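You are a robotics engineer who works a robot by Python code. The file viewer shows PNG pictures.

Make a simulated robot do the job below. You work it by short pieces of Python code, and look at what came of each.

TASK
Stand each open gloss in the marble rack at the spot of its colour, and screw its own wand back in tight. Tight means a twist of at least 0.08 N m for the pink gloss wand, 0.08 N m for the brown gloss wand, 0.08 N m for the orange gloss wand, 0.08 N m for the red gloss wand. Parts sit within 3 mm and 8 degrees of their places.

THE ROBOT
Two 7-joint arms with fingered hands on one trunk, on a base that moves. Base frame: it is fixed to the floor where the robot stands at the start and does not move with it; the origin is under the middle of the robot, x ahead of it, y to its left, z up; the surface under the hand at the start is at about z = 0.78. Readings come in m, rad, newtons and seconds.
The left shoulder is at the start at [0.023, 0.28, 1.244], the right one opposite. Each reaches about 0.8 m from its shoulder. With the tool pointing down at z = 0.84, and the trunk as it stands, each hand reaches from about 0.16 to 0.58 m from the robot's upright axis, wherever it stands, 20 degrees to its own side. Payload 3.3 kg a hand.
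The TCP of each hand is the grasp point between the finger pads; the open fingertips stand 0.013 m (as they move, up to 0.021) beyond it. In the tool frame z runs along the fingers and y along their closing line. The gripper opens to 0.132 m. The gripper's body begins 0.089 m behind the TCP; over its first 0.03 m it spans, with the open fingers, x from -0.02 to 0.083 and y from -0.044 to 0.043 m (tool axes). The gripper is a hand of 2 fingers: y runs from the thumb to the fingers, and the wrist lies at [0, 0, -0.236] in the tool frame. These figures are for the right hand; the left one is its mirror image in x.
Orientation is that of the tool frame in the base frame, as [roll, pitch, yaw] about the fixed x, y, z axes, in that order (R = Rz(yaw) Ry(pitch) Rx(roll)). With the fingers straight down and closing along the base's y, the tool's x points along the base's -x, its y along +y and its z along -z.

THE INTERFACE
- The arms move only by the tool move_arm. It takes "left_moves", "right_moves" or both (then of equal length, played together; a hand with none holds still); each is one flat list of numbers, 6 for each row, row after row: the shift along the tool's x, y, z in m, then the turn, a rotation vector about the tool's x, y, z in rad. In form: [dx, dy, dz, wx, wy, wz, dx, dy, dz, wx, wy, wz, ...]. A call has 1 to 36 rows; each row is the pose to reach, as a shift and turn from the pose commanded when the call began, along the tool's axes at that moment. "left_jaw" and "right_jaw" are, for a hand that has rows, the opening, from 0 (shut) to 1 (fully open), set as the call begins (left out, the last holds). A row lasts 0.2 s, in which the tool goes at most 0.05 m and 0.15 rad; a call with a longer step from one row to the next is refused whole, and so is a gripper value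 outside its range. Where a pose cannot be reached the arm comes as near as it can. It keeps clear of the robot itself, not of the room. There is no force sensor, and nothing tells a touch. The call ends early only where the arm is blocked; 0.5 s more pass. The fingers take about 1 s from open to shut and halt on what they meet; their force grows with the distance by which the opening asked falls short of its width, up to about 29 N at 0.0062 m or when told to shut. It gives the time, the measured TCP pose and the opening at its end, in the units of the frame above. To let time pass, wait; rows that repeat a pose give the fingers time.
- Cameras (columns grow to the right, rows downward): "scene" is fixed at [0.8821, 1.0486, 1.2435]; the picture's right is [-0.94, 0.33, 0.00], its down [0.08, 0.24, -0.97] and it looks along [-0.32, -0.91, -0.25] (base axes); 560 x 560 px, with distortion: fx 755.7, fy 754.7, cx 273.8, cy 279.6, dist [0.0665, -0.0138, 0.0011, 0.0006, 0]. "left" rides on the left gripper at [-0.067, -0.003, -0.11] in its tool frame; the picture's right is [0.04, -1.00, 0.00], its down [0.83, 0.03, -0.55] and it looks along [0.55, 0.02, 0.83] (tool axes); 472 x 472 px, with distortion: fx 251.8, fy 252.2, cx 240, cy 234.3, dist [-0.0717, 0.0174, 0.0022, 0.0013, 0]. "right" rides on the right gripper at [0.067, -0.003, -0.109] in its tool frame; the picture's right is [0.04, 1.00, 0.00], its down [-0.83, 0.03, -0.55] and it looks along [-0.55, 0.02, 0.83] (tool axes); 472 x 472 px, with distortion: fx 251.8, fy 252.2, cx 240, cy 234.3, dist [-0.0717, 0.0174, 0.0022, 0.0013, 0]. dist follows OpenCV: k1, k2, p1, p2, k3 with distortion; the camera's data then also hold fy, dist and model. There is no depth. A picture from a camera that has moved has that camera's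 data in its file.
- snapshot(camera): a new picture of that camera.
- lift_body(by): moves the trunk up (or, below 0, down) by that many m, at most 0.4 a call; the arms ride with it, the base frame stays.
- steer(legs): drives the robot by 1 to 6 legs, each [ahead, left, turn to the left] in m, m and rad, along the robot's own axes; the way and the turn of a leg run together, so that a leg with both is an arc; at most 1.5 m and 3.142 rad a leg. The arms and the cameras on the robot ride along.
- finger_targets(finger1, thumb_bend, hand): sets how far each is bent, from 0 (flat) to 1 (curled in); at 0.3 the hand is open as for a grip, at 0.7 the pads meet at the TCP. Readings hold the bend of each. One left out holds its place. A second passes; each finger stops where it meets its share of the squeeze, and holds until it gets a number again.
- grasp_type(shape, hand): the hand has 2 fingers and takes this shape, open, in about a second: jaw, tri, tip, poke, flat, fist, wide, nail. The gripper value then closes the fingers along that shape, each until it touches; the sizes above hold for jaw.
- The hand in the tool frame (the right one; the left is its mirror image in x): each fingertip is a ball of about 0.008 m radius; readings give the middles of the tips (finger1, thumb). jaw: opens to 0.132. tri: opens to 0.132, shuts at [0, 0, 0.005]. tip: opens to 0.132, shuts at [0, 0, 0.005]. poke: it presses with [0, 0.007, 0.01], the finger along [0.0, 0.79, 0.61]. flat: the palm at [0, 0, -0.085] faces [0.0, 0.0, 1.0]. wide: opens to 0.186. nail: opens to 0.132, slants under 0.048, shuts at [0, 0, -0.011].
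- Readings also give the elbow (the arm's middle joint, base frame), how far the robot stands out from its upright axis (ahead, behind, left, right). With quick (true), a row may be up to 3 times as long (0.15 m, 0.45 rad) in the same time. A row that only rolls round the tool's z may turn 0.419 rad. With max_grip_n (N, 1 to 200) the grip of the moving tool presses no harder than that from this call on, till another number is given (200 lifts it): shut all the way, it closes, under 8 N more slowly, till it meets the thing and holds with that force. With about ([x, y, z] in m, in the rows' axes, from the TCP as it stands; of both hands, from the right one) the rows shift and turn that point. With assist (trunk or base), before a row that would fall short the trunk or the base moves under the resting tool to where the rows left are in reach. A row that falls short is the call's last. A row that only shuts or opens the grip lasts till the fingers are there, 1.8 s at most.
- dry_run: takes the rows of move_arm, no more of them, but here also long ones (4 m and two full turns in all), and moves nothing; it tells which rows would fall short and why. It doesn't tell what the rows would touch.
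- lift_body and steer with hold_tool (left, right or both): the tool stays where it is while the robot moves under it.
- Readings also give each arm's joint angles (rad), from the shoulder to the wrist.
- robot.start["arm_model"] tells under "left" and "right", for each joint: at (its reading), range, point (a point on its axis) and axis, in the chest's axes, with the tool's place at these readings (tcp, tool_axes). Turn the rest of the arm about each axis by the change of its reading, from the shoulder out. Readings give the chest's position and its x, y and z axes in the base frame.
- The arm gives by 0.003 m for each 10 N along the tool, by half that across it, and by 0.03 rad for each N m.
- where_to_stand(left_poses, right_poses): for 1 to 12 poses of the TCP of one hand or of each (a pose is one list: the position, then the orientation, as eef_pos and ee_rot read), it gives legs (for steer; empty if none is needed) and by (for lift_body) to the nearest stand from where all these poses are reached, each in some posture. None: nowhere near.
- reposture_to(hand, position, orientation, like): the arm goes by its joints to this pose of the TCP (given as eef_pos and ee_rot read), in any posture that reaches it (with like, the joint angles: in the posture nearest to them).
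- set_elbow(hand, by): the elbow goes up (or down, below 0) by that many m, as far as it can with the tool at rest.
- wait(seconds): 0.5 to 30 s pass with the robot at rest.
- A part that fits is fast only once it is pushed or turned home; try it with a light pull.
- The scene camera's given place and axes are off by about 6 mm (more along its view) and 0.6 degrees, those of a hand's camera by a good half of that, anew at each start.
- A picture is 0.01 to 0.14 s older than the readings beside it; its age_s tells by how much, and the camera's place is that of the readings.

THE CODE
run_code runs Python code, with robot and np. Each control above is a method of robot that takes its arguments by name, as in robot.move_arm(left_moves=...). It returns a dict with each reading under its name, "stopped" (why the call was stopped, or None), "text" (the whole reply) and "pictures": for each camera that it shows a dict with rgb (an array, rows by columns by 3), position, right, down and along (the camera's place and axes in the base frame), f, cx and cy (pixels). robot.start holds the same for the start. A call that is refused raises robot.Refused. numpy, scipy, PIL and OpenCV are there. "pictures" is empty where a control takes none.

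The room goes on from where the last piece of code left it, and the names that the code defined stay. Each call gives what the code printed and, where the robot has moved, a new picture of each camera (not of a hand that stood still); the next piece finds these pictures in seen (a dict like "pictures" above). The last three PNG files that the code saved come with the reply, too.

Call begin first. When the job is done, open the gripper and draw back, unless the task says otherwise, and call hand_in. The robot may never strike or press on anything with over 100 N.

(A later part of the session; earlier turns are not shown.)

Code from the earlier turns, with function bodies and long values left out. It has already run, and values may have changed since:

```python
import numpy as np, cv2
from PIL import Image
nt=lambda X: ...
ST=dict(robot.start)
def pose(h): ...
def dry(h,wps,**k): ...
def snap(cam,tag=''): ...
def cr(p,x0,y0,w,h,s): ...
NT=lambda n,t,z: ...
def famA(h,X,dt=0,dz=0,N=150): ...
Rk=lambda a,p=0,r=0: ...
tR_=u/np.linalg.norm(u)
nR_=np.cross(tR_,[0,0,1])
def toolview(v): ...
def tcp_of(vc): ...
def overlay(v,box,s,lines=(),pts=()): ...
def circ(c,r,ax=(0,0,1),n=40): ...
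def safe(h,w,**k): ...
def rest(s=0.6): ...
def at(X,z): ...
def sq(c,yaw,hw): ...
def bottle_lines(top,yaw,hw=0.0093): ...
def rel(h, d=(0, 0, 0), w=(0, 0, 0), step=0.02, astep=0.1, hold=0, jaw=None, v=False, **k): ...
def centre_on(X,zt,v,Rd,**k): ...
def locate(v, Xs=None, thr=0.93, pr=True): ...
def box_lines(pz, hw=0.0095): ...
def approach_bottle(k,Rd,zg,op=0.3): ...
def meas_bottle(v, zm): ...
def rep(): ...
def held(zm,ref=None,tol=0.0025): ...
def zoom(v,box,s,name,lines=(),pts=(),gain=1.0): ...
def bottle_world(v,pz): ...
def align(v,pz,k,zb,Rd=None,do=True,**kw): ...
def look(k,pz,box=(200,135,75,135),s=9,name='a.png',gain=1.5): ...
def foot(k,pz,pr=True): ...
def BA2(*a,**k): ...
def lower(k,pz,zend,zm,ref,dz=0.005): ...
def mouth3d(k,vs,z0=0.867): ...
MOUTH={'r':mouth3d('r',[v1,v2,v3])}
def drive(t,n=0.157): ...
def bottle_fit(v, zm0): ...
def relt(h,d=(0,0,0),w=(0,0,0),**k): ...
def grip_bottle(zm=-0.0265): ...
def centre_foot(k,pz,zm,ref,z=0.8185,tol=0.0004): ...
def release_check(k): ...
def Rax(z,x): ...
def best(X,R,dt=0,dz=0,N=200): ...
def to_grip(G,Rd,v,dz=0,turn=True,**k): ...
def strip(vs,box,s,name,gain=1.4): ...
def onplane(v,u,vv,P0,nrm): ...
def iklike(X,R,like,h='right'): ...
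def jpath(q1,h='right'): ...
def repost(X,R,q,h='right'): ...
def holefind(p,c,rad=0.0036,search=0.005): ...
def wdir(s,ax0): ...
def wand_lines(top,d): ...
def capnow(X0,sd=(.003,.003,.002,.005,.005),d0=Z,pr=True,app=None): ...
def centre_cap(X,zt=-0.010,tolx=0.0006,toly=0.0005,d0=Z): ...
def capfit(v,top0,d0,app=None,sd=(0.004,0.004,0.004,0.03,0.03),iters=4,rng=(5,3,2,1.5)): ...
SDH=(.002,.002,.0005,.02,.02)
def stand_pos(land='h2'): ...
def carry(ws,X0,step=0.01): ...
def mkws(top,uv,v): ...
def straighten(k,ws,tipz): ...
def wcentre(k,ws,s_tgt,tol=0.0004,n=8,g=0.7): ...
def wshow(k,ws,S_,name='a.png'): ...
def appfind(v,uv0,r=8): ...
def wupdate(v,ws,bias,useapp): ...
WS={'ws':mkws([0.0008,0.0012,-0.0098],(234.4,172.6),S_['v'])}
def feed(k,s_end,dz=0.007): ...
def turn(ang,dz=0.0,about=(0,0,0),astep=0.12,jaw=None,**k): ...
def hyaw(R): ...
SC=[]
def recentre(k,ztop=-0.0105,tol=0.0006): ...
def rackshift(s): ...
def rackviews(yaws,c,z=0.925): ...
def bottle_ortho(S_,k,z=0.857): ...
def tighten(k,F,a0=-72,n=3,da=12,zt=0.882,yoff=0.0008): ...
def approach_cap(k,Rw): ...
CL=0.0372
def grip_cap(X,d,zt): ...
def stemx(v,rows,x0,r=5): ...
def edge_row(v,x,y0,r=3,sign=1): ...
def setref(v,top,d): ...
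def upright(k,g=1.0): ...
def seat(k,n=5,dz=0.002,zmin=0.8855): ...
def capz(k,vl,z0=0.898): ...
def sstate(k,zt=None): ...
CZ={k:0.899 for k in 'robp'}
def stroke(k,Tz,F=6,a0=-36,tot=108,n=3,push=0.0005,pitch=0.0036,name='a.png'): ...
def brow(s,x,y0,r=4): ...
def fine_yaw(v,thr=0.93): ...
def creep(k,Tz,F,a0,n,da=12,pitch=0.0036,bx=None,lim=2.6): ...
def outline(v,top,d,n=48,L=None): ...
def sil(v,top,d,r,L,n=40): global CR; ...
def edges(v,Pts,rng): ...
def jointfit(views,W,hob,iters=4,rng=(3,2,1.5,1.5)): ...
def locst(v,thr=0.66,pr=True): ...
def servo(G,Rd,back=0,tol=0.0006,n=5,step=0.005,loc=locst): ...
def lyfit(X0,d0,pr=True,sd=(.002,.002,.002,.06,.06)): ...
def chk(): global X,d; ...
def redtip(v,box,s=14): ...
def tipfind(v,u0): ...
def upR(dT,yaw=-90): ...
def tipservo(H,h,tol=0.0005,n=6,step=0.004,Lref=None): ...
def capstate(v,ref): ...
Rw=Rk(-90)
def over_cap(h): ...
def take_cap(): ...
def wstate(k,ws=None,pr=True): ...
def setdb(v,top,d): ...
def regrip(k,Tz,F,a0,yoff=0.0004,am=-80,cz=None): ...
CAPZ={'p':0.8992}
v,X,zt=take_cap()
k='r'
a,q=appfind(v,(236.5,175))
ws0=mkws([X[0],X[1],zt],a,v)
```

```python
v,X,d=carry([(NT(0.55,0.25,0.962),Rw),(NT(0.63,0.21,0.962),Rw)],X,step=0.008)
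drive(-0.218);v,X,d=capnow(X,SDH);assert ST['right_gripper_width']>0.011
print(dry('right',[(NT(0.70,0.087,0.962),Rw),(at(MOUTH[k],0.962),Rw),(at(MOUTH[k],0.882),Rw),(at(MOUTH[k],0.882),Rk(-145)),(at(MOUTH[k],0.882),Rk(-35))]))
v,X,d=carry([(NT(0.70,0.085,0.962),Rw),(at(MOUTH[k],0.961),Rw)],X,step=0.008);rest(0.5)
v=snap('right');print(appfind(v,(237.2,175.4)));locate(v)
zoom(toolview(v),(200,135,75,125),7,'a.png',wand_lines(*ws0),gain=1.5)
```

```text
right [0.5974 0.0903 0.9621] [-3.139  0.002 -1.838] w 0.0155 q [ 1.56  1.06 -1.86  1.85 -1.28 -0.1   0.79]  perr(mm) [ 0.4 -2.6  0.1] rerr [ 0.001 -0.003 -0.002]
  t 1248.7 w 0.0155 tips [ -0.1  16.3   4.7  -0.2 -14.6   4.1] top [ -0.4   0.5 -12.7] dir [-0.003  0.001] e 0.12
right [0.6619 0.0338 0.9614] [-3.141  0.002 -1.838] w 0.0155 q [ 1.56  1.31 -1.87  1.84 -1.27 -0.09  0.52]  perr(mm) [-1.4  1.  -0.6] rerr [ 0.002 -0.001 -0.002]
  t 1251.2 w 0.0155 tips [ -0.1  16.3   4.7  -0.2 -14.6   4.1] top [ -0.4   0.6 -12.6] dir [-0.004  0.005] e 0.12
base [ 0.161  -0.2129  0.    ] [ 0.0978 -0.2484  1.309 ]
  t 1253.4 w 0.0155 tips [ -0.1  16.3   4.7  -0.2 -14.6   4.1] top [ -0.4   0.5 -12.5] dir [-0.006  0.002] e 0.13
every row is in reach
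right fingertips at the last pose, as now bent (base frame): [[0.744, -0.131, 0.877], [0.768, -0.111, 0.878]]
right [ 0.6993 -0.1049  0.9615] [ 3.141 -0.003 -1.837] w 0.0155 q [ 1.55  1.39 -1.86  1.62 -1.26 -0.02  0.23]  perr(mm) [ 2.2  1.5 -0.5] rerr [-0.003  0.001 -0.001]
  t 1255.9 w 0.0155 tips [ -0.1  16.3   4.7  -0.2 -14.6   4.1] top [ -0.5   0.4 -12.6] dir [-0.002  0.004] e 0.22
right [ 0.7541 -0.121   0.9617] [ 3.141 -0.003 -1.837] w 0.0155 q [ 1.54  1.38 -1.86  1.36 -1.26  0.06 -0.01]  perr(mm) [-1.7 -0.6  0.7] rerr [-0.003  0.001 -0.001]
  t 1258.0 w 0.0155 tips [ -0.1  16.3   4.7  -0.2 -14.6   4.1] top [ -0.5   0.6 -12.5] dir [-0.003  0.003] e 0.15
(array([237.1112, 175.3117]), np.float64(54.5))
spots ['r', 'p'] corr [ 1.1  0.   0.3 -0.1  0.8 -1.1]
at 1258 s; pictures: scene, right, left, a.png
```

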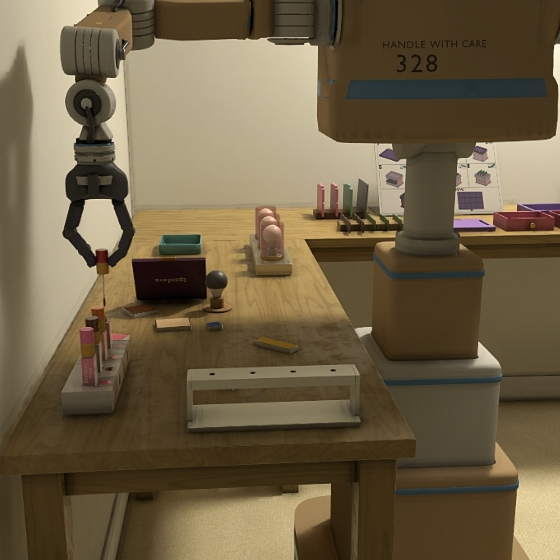

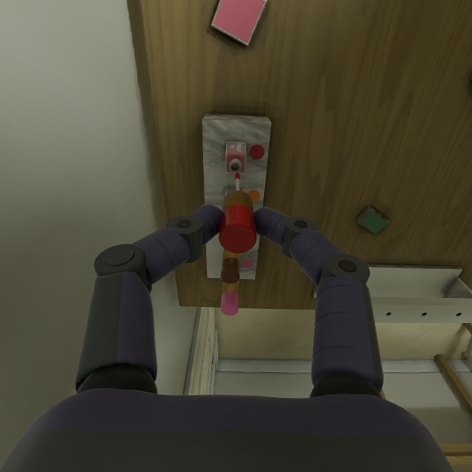

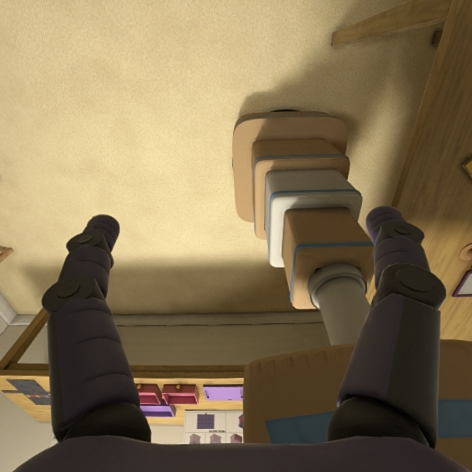

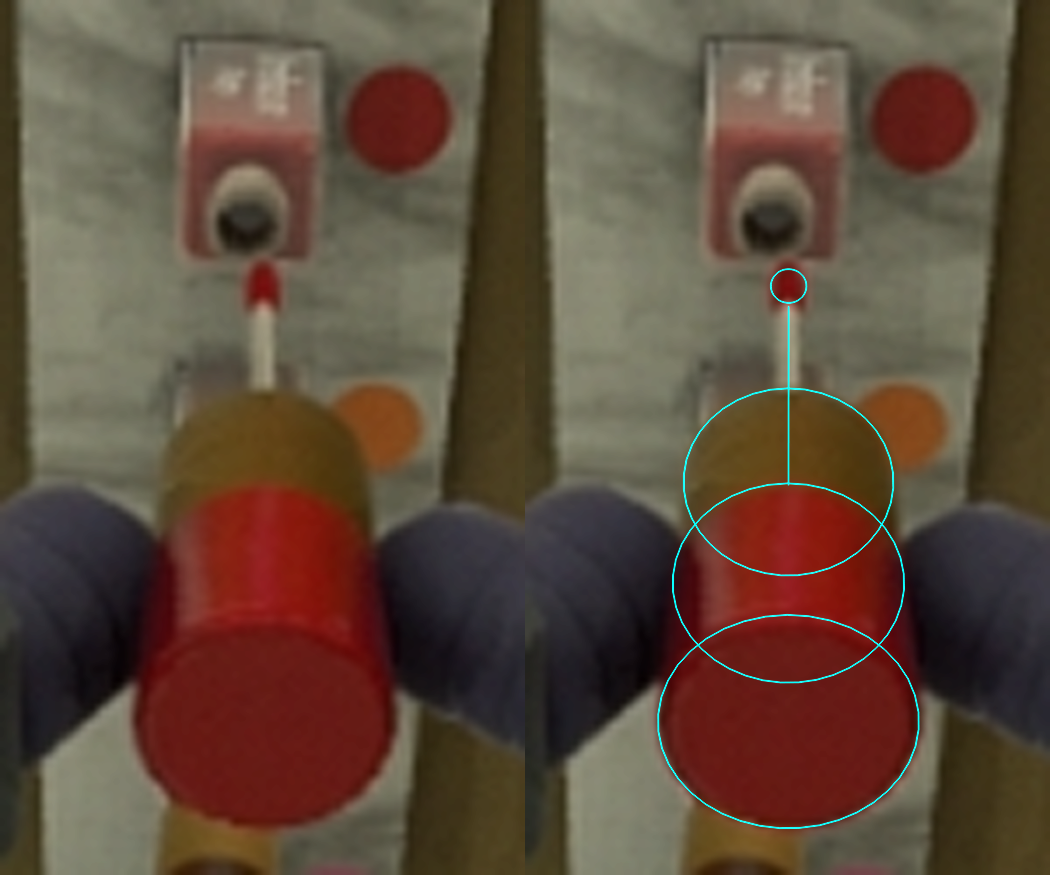

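```python
WS.clear();setref(v,ws0[0],np.array([0.008,-0.009,1]))
straighten(k,None,0.009)
S_=wcentre(k,None,0.091+0.0045);wshow(k,WS['ws'],S_)
```

```text
{'ws': (array([-0.0004,  0.0006, -0.0127]), array([ 0.008 , -0.0064,  0.9999])), 'bias': (array([-0.0001,  0.0001,  0.    ]), None), 'ea': np.float64(-0.45271177397577844), 'ec': np.float64(0.16793330928382488)}
  off [-2.31 -0.97] tip 17.4 cap 71.2 tilt [ 0.009 -0.01 ] | top [ -0.5   0.5 -12.7] [ 0.008 -0.008] edge -0.00 w 0.0155
  off [1.48 0.83] tip 8.6 cap 62.4 tilt [0.001 0.006] | top [ -0.5   0.5 -12.7] [ 0.009 -0.009] edge 0.02 w 0.0155
  off [-0.21 -0.8 ] tip 4.9 cap 58.7 tilt [0.001 0.005] | top [ -0.5   0.6 -12.7] [ 0.01  -0.009] edge -0.01 w 0.0155
  off [ 0.01 -0.16] tip 3.3 cap 57.1 tilt [0.002 0.006] | top [ -0.5   0.6 -12.7] [ 0.009 -0.009] edge -0.03 w 0.0155
  off [0.37 0.07] tip 4.6 cap 58.4 tilt [0.004 0.005] | top [ -0.5   0.6 -12.7] [ 0.009 -0.011] edge 0.00 w 0.0155
at 1263 s; pictures: scene, right, a.png
```

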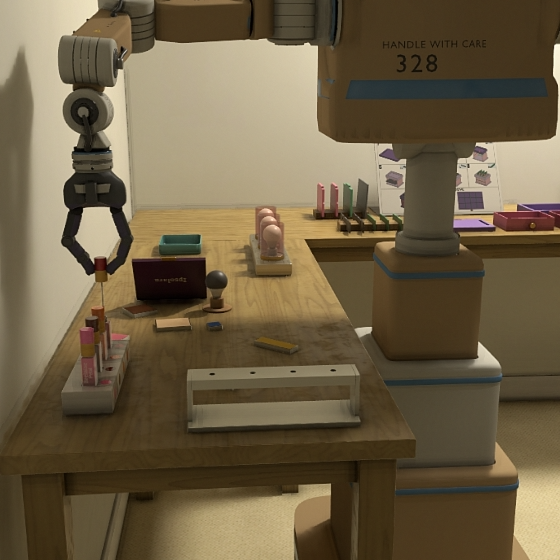

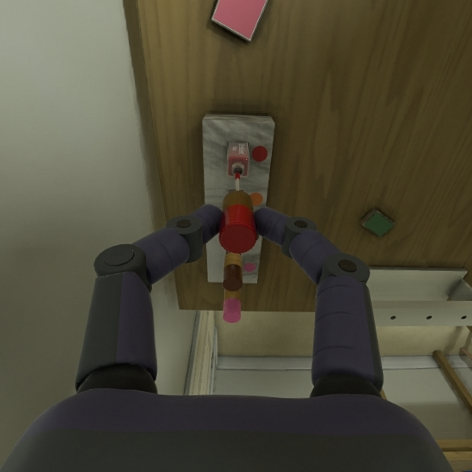

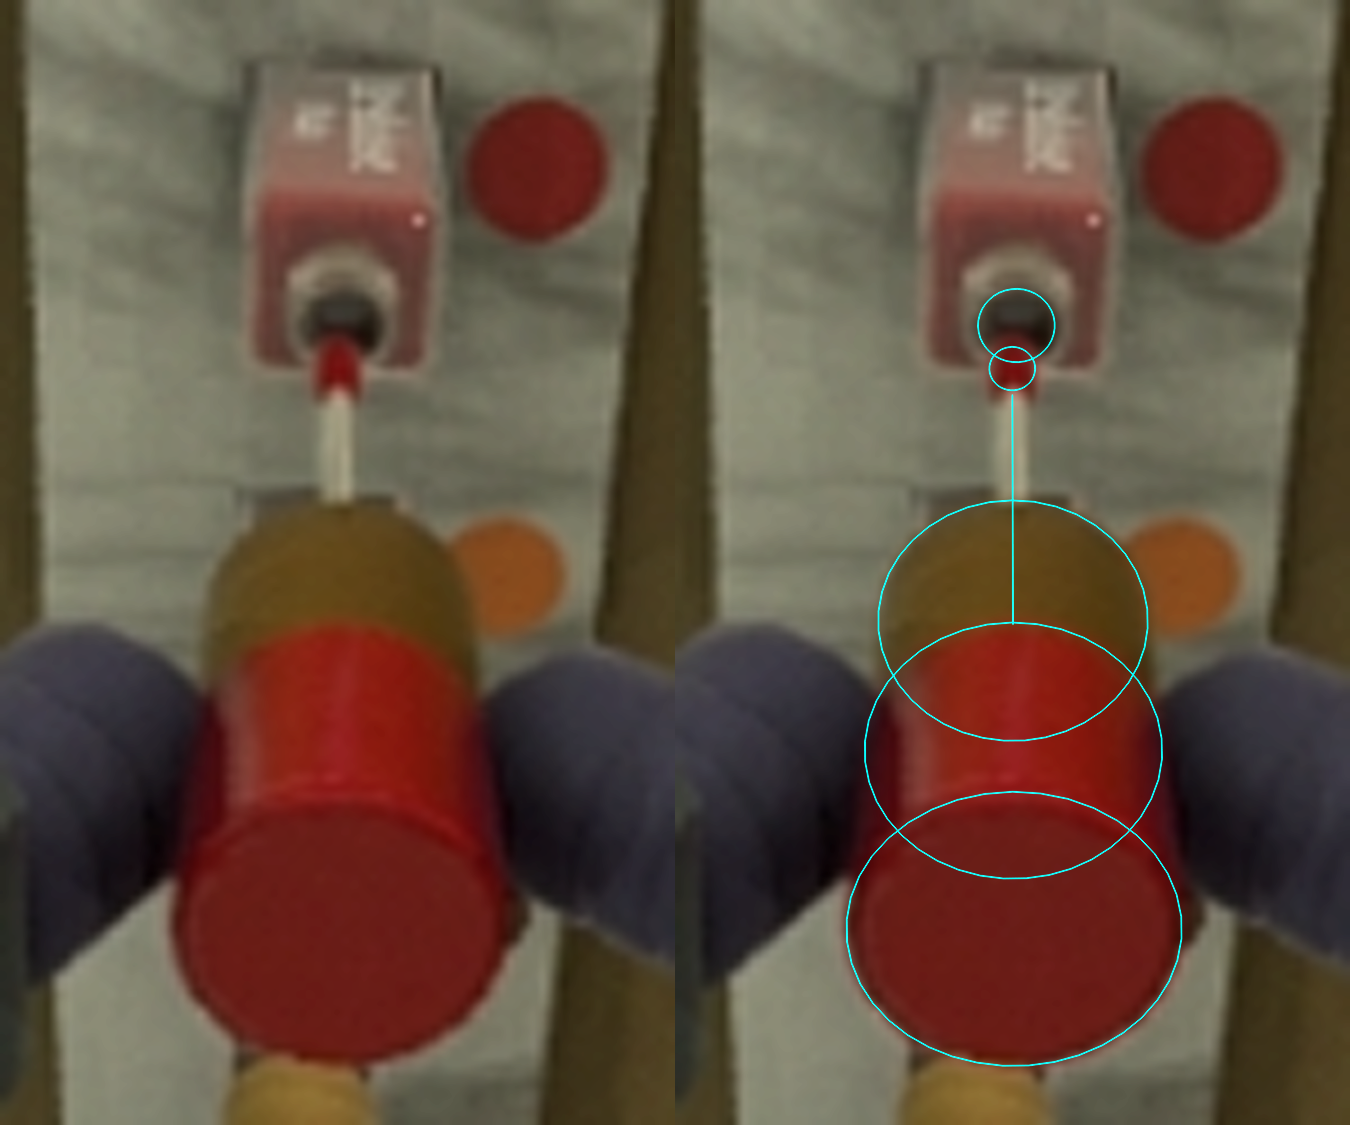

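```python
WS['db']=np.zeros(3)
S_=feed(k,0.091-0.014,dz=0.005);wshow(k,WS['ws'],S_)
```

```text
off [0.41 0.09] tip 4.6 cap 58.4 tilt [0.004 0.005] | top [ -0.5   0.6 -12.7] [ 0.009 -0.012] edge -0.02 w 0.0155
  off [-0.29 -0.86] tip -0.2 cap 53.6 tilt [0.003 0.006] | top [ -0.5   0.6 -12.7] [ 0.009 -0.012] edge -0.02 w 0.0155
  off [-0.24 -1.01] tip -5.1 cap 48.7 tilt [0.002 0.004] | top [ -0.5   0.6 -12.7] [ 0.009 -0.01 ] edge 0.01 w 0.0155
  off [-0.54 -0.23] tip -10.8 cap 43.0 tilt [-0.004  0.005] | top [ -0.6   0.7 -12.7] [ 0.009 -0.004] edge -0.00 w 0.0155
  off [-0.64 -0.01] tip -12.7 cap 41.1 tilt [-0.006  0.005] | top [ -0.6   0.6 -12.7] [ 0.009 -0.001] edge -0.02 w 0.0155
  off [-0.18  0.44] cap 39.6 tilt [-0.002  0.005] | top [ -0.5   0.6 -12.7] [ 0.009 -0.004] fit [ 0.007 -0.007] w 0.0155
at 1270 s; pictures: scene, right, b.png, a.png
```

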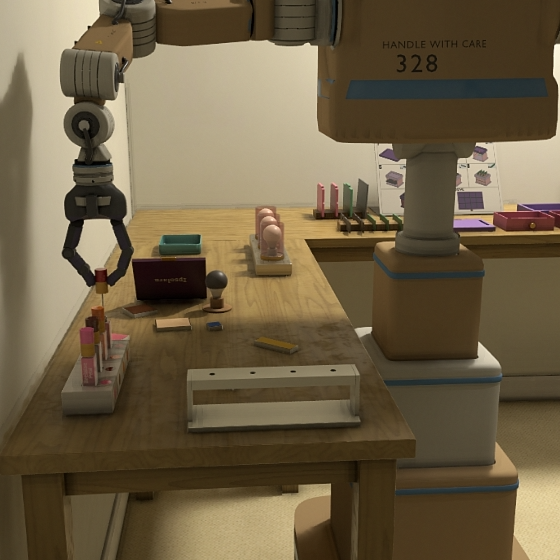

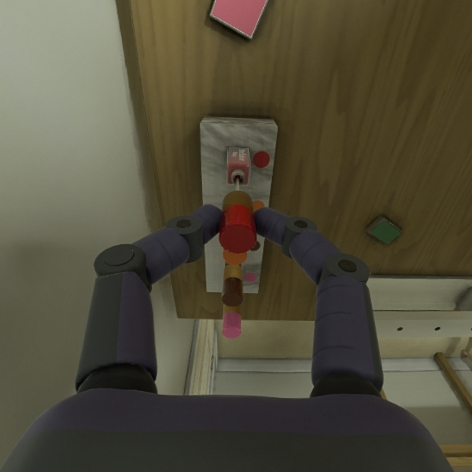

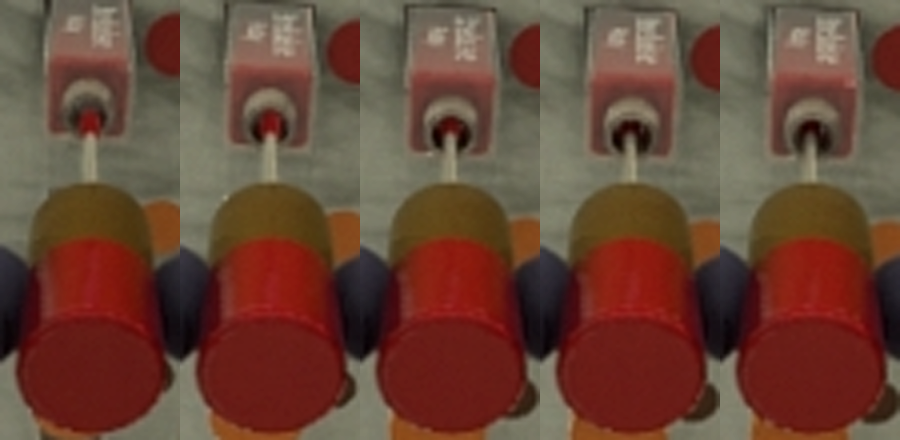

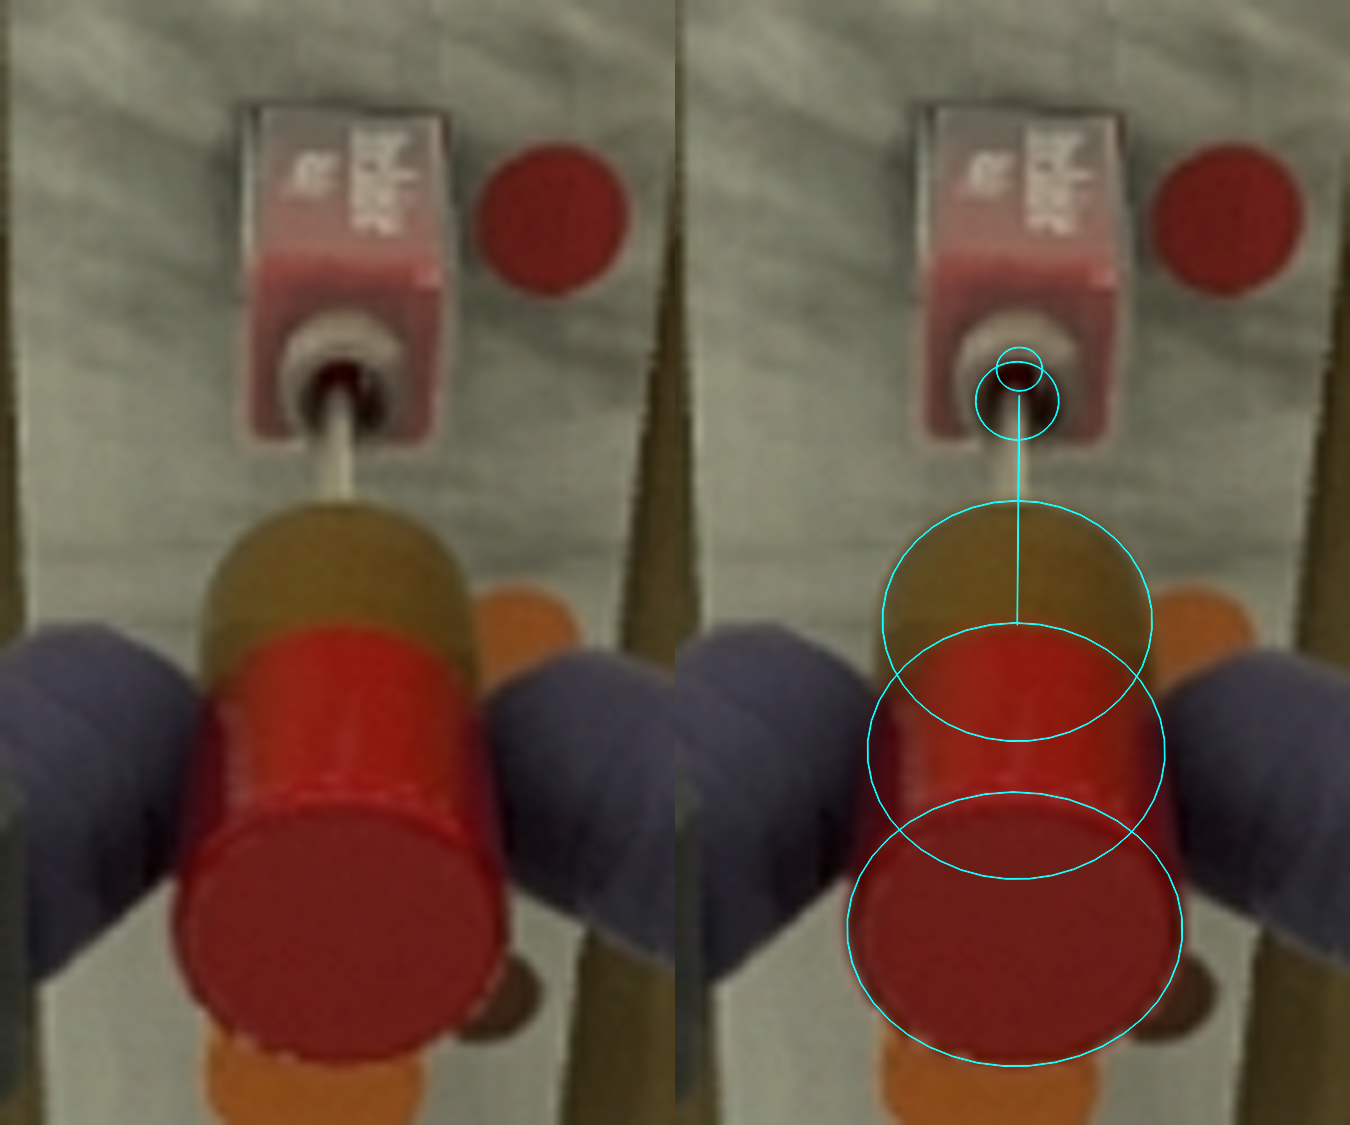

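```python
setdb(S_['v'],[-0.0005,0.0006,-0.0127],[0.009,-0.010,1])
S_=feed(k,CL+0.004,dz=0.007)
if np.hypot(S_['d']@nR_,S_['d']@tR_)>0.015: upright(k,1.0)
S_=wcentre(k,None,CL+0.002,tol=0.0005);wshow(k,WS['ws'],S_,'b.png');print(S_['T'],S_['R'][:,2])
if np.hypot(S_['d']@nR_,S_['d']@tR_)<0.015: S_=seat(k,5,zmin=0.8848)
```

```text
[-0.0006  0.0007 -0.0127] [ 0.0036 -0.0067  1.    ]
  off [0.27 0.41] cap 39.6 tilt [0.004 0.005] | top [ -0.5   0.6 -12.7] [ 0.009 -0.01 ] fit [ 0.001 -0.007] w 0.0155
  off [0.95 0.13] cap 32.6 tilt [0.004 0.004] | top [ -0.5   0.6 -12.7] [ 0.009 -0.011] fit [ 0.002 -0.008] w 0.0155
  off [-0.07 -1.23] cap 24.7 tilt [0.    0.006] | top [ -0.5   0.5 -12.7] [ 0.009 -0.007] fit [ 0.003 -0.002] w 0.0155
  off [0.04 0.47] cap 18.4 tilt [-0.002  0.004] | top [ -0.4   0.5 -12.7] [ 0.009 -0.005] fit [-0.005 -0.001] w 0.0155
  off [0.65 0.13] cap 11.3 tilt [-0.002  0.005] | top [ -0.3   0.5 -12.7] [ 0.009 -0.005] fit [-0.007 -0.001] w 0.0155
  off [-0.15  0.34] cap 4.0 tilt [-0.003  0.005] | top [ -0.3   0.5 -12.7] [ 0.009 -0.005] fit [-0.011 -0.002] w 0.0155
  off [-0.15  0.37] cap 4.0 tilt [-0.003  0.005] | top [ -0.3   0.5 -12.7] [ 0.009 -0.005] fit [-0.009 -0.001] w 0.0155
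  off [0.83 0.7 ] cap 1.6 tilt [-0.001  0.004] | top [ -0.3   0.5 -12.7] [ 0.009 -0.005] fit [-0.01  -0.002] w 0.0155
  off [ 0.01 -0.87] cap 2.2 tilt [-0.002  0.004] | top [ -0.2   0.5 -12.7] [ 0.009 -0.005] fit [-0.016 -0.001] w 0.0155
  off [-0.43  0.27] cap 1.6 tilt [-0.001  0.004] | top [ -0.2   0.5 -12.7] [ 0.009 -0.005] fit [-0.011 -0.002] w 0.0155
[ 0.7559 -0.1204  0.8918] [-0.0029  0.0146 -0.9999]
  off [-0.29 -0.64] cap 0.4 tilt [-0.003  0.005] | top [ -0.2   0.5 -12.7] [ 0.009 -0.005] fit [-0.011 -0.001] w 0.0155
     Tz 0.8905 cap px shift [ 0.01 -0.  ] [ -0.1  16.3   4.7  -0.2 -14.6   4.1]
  off [-1.15 -0.16] cap -1.8 tilt [-0.002  0.004] | top [ -0.3   0.5 -12.7] [ 0.009 -0.006] fit [-0.012 -0.003] w 0.0155
     Tz 0.8884 cap px shift [ 0.05 -0.03] [ -0.1  16.3   4.7  -0.2 -14.6   4.1]
  off [-1.06 -0.54] cap -3.1 tilt [0.002 0.005] | top [ -0.2   0.7 -12.7] [ 0.009 -0.009] fit [-0.015 -0.008] w 0.0156
     Tz 0.8871 cap px shift [0.07 0.02] [ -0.1  16.3   4.7  -0.2 -14.6   4.1]
  off [-0.13  1.27] cap -3.9 tilt [0.001 0.005] | top [ -1.2   0.5 -12.7] [ 0.009 -0.007] fit [ 0.021 -0.003] w 0.0163
     Tz 0.8862 cap px shift [0.   0.72] [  0.4  16.2   4.8  -0.2 -14.6   4.1]
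at 1286 s; pictures: scene, right, b.png, a.png
```

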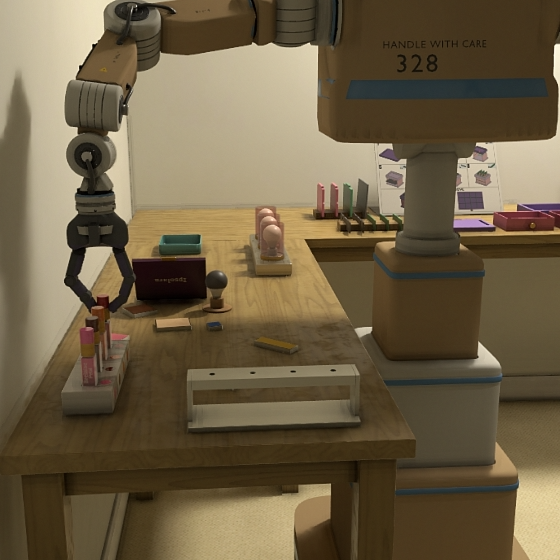

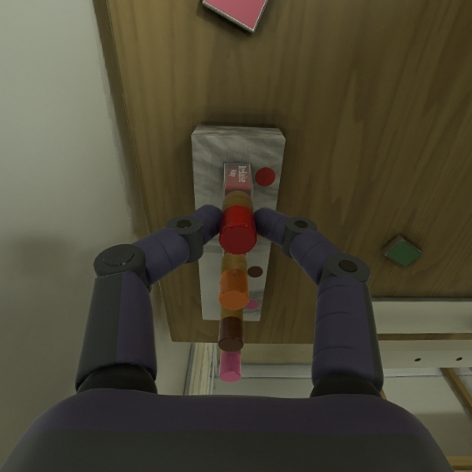

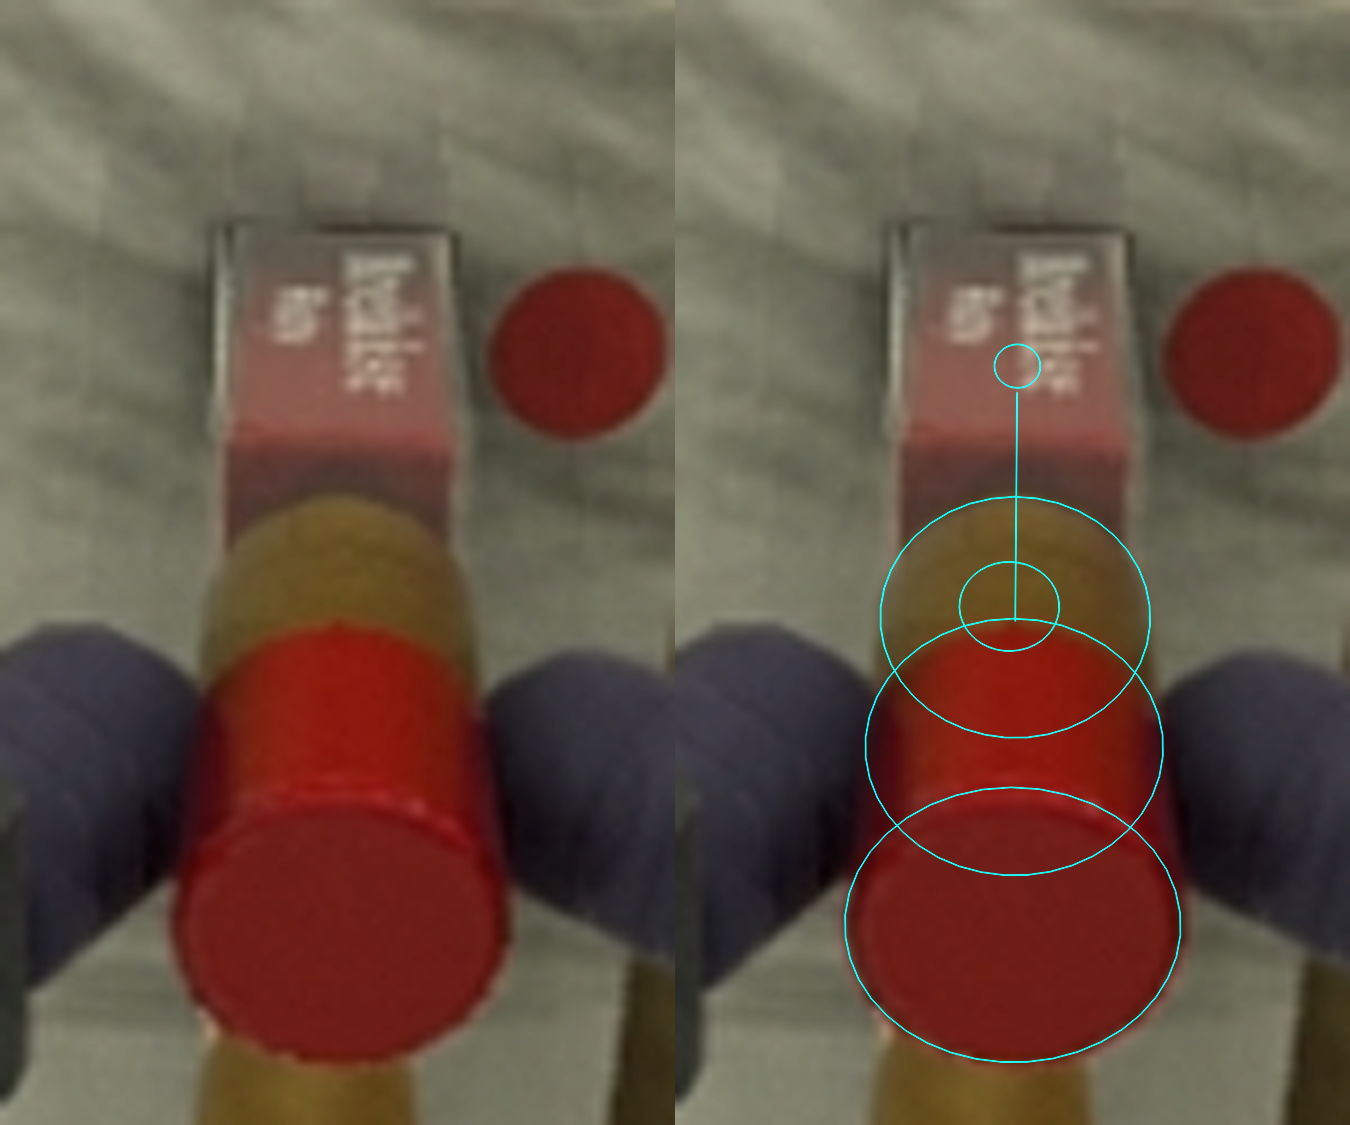

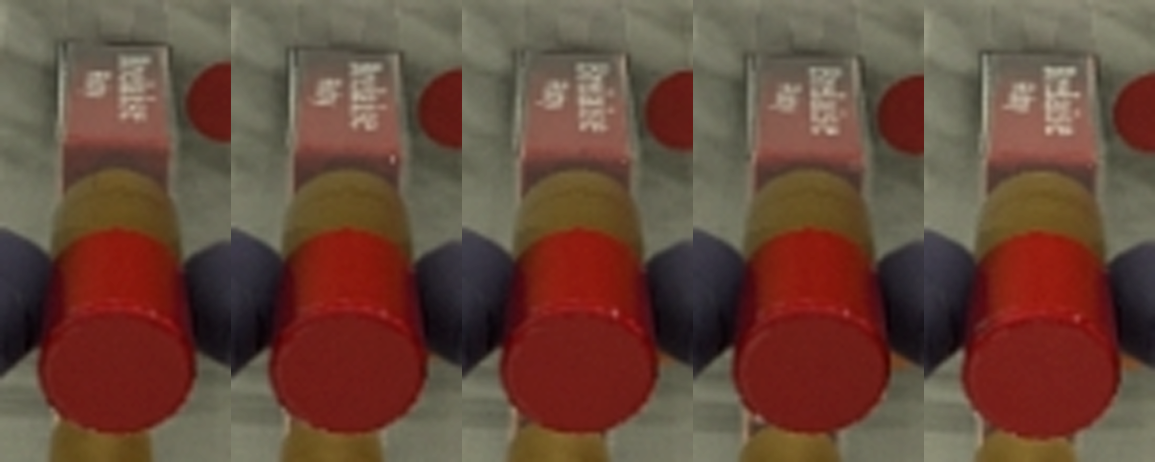

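```python
CZ[k]=0.8998;Ss=[sstate(k)];SP=[SC[-1]]
turn(np.radians(28),0.0008,(-0.0003,0.0005,0),astep=0.1);rest(0.5);Ss.append(sstate(k))
turn(np.radians(28),0.0005,(-0.0003,0.0005,0),astep=0.1);rest(0.5);Ss.append(sstate(k))
strip([s['v'] for s in Ss],(195,130,85,135),3.3,'b.png')
CAPZ['r']=0.8997
Ss=stroke(k,0.8865,F=6,push=0.0008);SP.append(SC[-5])
```

```text
yaw -90.0 q7 -0.01 off [-0.   0.1] Tz 0.8862 capz 0.9005 tilt [-0.007  0.014] fit [ -0.1   0.6 -14.2] w 0.0163 rack [-0.15  0.02]
  yaw -117.8 q7 0.46 off [ 0.5 -0.3] Tz 0.8852 capz 0.8995 tilt [-0.005  0.016] fit [ -0.3   0.8 -14.2] w 0.0167 rack [-0.14  0.05]
  yaw -145.9 q7 0.92 off [0.6 0.2] Tz 0.8847 capz 0.9007 tilt [-0.011  0.014] fit [  0.5   0.7 -15.9] w 0.017 rack [-0.16  0.05]
  yaw -80.0 q7 -0.17 off [0.1 0.6] Tz 0.8861 capz 0.8997 tilt [0.002 0.001] fit [  0.5  -0.2 -13.5] w 0.0338 rack [-0.08  0.01]
    centre [  0.    1.3 -12.7]
    centre [  0.3  -0.2 -12.8]
no spots
  yaw -36.1 q7 -0.91 off [-0.2 -0.6] Tz 0.8864 capz 0.8980 tilt [ 0.001 -0.   ] fit [ -0.1   0.7 -11.6] w 0.0166 rack [-0.11  0.02]
  yaw -72.1 q7 -0.32 off [ 0.2 -0.4] Tz 0.8856 capz 0.8969 tilt [0.003 0.003] fit [ -0.3   0.7 -11.5] w 0.0164 rack [-0.11  0.02]
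  yaw -108.0 q7 0.27 off [-0.6  0.2] Tz 0.8851 capz 0.8965 tilt [-0.003 -0.003] fit [  0.1   0.8 -11.5] w 0.0163 rack [-0.16  0.04]
  yaw -144.2 q7 0.90 off [-0.9 -1.6] Tz 0.8848 capz 0.8943 tilt [ 0.003 -0.002] fit [-1.3  0.6 -9.7] w 0.0164 rack [-0.16  0.04]
at 1306 s; pictures: scene, right, b.png, a.png
```

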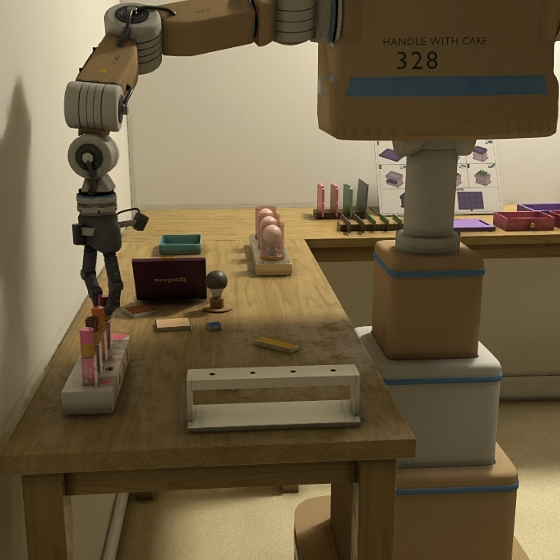

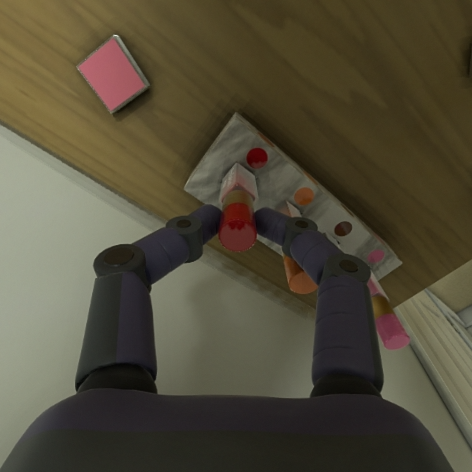

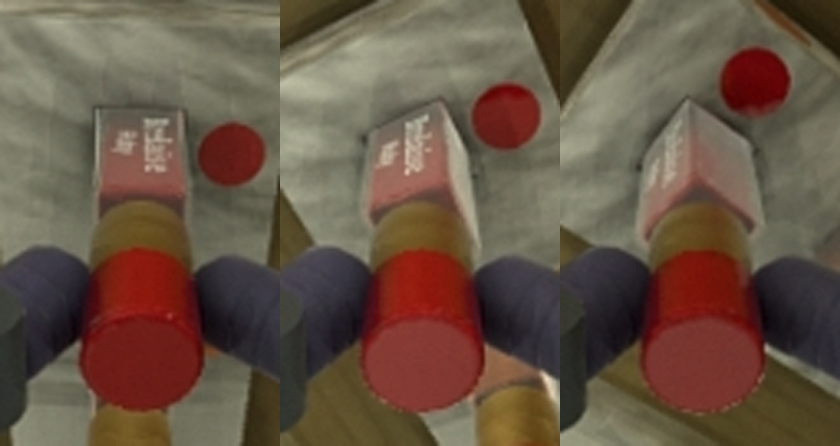

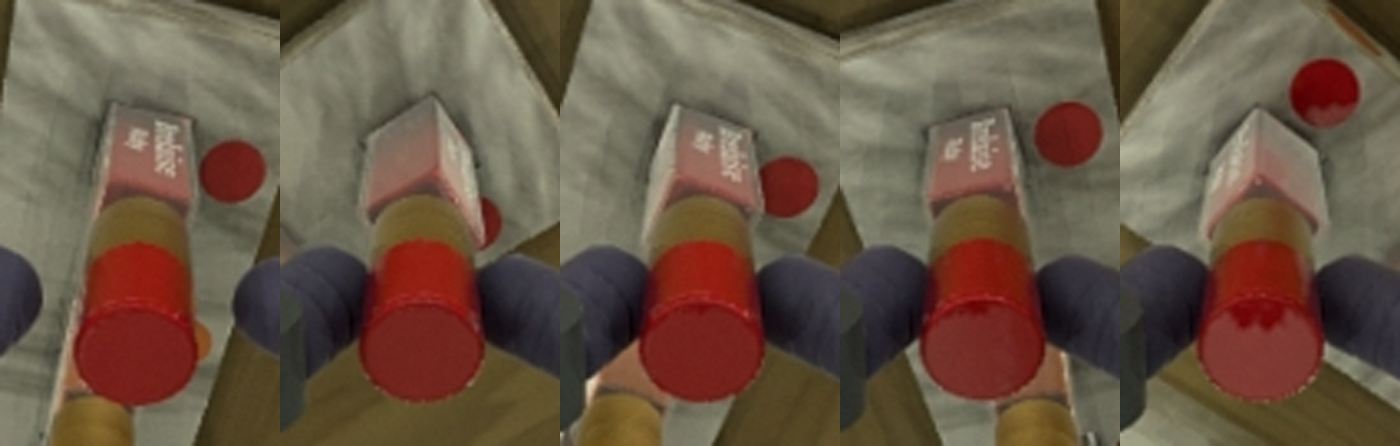

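```python
CAPZ['r']=0.8990
Ss=stroke(k,0.8858,F=6,push=0.0005,name='b.png');SP.append(SC[-5])
CAPZ['r']=0.8982
Ss=stroke(k,0.8850,F=6,push=0.0003);SP.append(SC[-5])
Image.fromarray(np.clip(np.hstack([cr(s,88,288,30,50,9) for s in SP])*1.6,0,255).astype(np.uint8)).save('c.png')
```

```text
yaw -79.8 q7 -0.20 off [ 0.6 -0.2] Tz 0.8859 capz 0.8991 tilt [ 0.003 -0.001] fit [ -0.4  -0.1 -13.2] w 0.032 rack [-0.1   0.02]
    centre [ -0.    0.3 -13.9]
no spots
  yaw -36.0 q7 -0.91 off [-0.7 -0.1] Tz 0.8853 capz 0.9007 tilt [-0.004 -0.002] fit [  0.5   1.2 -15.2] w 0.0169 rack [-0.13  0.01]
  yaw -71.8 q7 -0.33 off [1.3 2.2] Tz 0.8843 capz 0.9016 tilt [-0.002 -0.002] fit [  1.5   1.  -17.1] w 0.0169 rack [-0.11  0.01]
  yaw -107.7 q7 0.27 off [-0.9  1.4] Tz 0.8836 capz 0.9003 tilt [ 0.002 -0.003] fit [  1.4   1.4 -16.5] w 0.0169 rack [-0.09  0.01]
  yaw -143.9 q7 0.89 off [0.8 1.2] Tz 0.8830 capz 0.9017 tilt [-0.002 -0.003] fit [  2.3   1.3 -18.5] w 0.0172 rack [-0.11  0.  ]
  yaw -80.1 q7 -0.16 off [-0.8  0.3] Tz 0.8838 capz 0.8977 tilt [0.002 0.001] fit [  0.3  -0.9 -13.9] w 0.032 rack [-0.1   0.04]
    centre [  1.3   0.7 -13.9]
    centre [  1.4   1.4 -15.3]
    centre [ -0.1  -0.  -14.6]
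no spots
  yaw -36.0 q7 -0.91 off [-0.2 -0.4] Tz 0.8840 capz 0.8980 tilt [0.001 0.005] fit [ -0.1   0.2 -14. ] w 0.0148 rack [-0.15  0.02]
  yaw -71.8 q7 -0.33 off [ 0.8 -0.6] Tz 0.8835 capz 0.8961 tilt [-0.004 -0.001] fit [ -0.7   0.2 -12.8] w 0.0147 rack [-0.11  0.02]
  yaw -107.9 q7 0.28 off [-0.1 -0.5] Tz 0.8821 capz 0.8955 tilt [-0.001 -0.001] fit [ -0.4   0.2 -13.5] w 0.0146 rack [-0.16  0.05]
  yaw -144.1 q7 0.88 off [-0.1 -2.1] Tz 0.8826 capz 0.8937 tilt [ 0.001 -0.   ] fit [ -1.6  -0.1 -11.3] w 0.0142 rack [-0.17  0.04]
at 1344 s; pictures: scene, b.png, a.png, c.png
```

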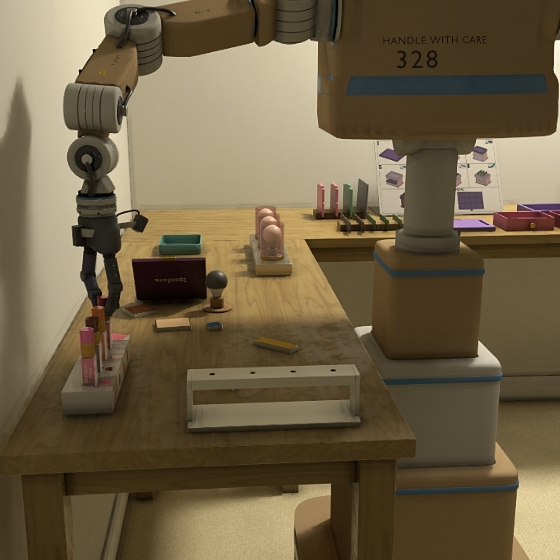

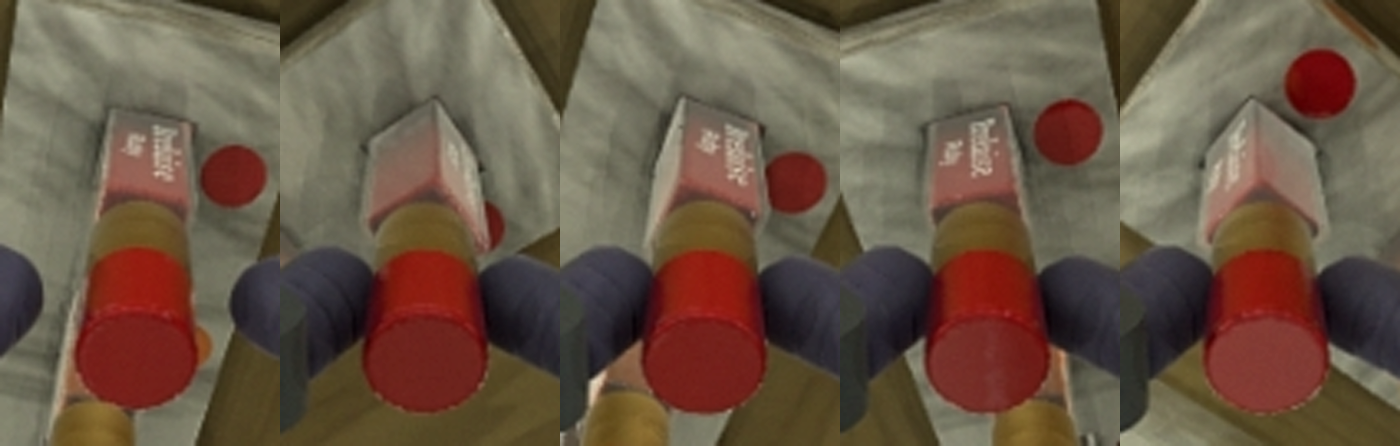

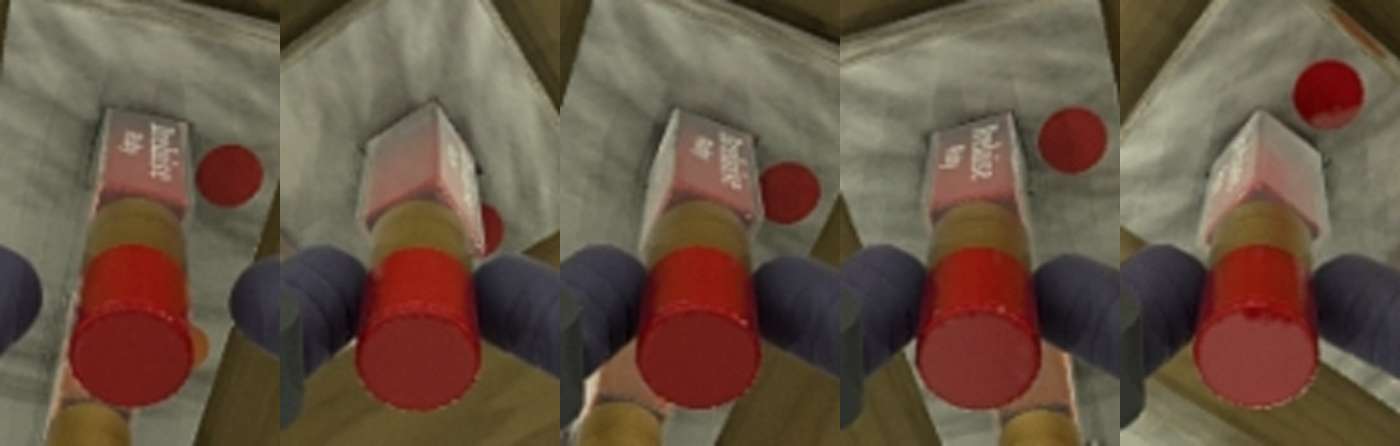

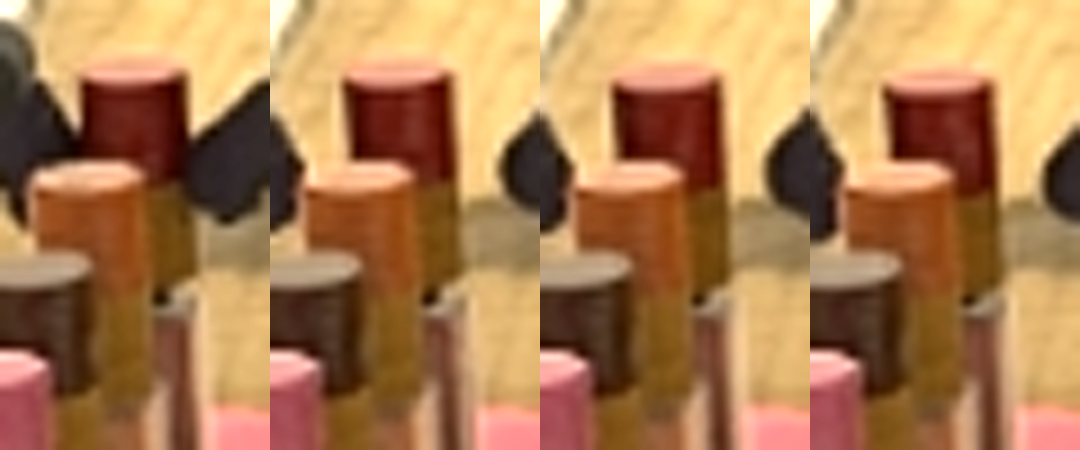

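```python
CAPZ['r']=0.8974
Ss=stroke(k,0.8838,F=7,a0=-60,tot=80,n=3,push=0.0003,name='b.png');SP.append(SC[-5])
CAPZ['r']=0.8968
Ss=creep(k,0.8830,10,-72,5,da=14)
```

```text
yaw -79.9 q7 -0.19 off [ 0.6 -0. ] Tz 0.8833 capz 0.8975 tilt [ 0.001 -0.002] fit [ -0.3   0.2 -14. ] w 0.0305 rack [-0.16  0.05]
    centre [ -0.3  -0.7 -13.3]
    centre [  0.3   0.4 -13.7]
no spots
  yaw -60.0 q7 -0.52 off [0.2 1.4] Tz 0.8831 capz 0.8988 tilt [-0.003  0.001] fit [  1.    0.3 -15.5] w 0.0148 rack [-0.18  0.02]
  yaw -86.5 q7 -0.09 off [1.  0.8] Tz 0.8836 capz 0.8987 tilt [0.    0.001] fit [  0.6   0.3 -14.9] w 0.0148 rack [-0.09  0.02]
  yaw -113.1 q7 0.35 off [0.5 1.3] Tz 0.8822 capz 0.8982 tilt [0.005 0.004] fit [  1.1   0.4 -15.9] w 0.0148 rack [-0.14  0.01]
  yaw -139.7 q7 0.78 off [0.4 2.3] Tz 0.8808 capz 0.8982 tilt [ 0.001 -0.002] fit [  1.8   0.6 -17.2] w 0.0148 rack [-0.13  0.02]
  yaw -77.9 q7 -0.22 off [-0.5  0.2] Tz 0.8833 capz 0.8960 tilt [-0.001  0.002] fit [  0.2  -0.7 -12.7] w 0.0307 rack [-0.1   0.02]
    centre [  0.7  -0.4 -12.3]
    centre [ -0.2   0.3 -13.7]
  yaw -72.1 q7 -0.32 off [1.  0.2] Tz 0.8830 capz 0.8974 tilt [-0.004 -0.   ] fit [ -0.1   0.2 -14.3] w 0.0155 rack [-0.12  0.02]
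  yaw -86.2 q7 -0.10 off [2.1 0. ] Tz 0.8830 capz 0.8970 tilt [-0.002  0.001] fit [ -0.5  -0.1 -14. ] w 0.0156 rack [-0.12  0.01]
      dv [-0.66  0.11] yaw nan step nan q7 -0.096 tips [  0.9  14.6   5.7  -0.5 -15.3   3.9]
  yaw -99.8 q7 0.13 off [1.1 0.7] Tz 0.8818 capz 0.8979 tilt [-0.002 -0.001] fit [  0.8   0.1 -15.9] w 0.0156 rack [-0.11  0.01]
      dv [-0.21  0.36] yaw -99.81 step nan q7 0.133 tips [  0.9  14.6   5.7  -0.5 -15.3   3.9]
  yaw -114.0 q7 0.36 off [0.6 0.1] Tz 0.8833 capz 0.8984 tilt [-0.003  0.   ] fit [  0.1   0.1 -15. ] w 0.0156 rack [-0.15  0.03]
      dv [-0.08  0.46] yaw -113.82 step 14.00 q7 0.361 tips [  0.9  14.6   5.7  -0.5 -15.3   3.9]
  yaw -127.9 q7 0.59 off [1.2 0.8] Tz 0.8827 capz 0.8995 tilt [ 0.    -0.001] fit [  0.9   0.  -16.6] w 0.0156 rack [-0.14  0.  ]
      dv [-0.25  0.9 ] yaw nan step nan q7 0.595 tips [  0.9  14.6   5.7  -0.5 -15.3   3.9]
  yaw -142.2 q7 0.83 off [0.7 0.6] Tz 0.8809 capz 0.8971 tilt [-0.003  0.   ] fit [  0.7   0.3 -16.2] w 0.0156 rack [-0.1   0.02]
      dv [0.25 0.73] yaw -142.15 step nan q7 0.829 tips [  0.9  14.6   5.7  -0.5 -15.3   3.9]
  yaw -142.2 q7 0.83 off [0.2 0.1] Tz 0.8817 capz 0.8966 tilt [-0.003  0.   ] fit [  0.1  -0.1 -14.9] w 0.0318 rack [-0.1   0.02]
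spring nan q7 0.829
at 1382 s; pictures: scene, right, b.png, a.png
```

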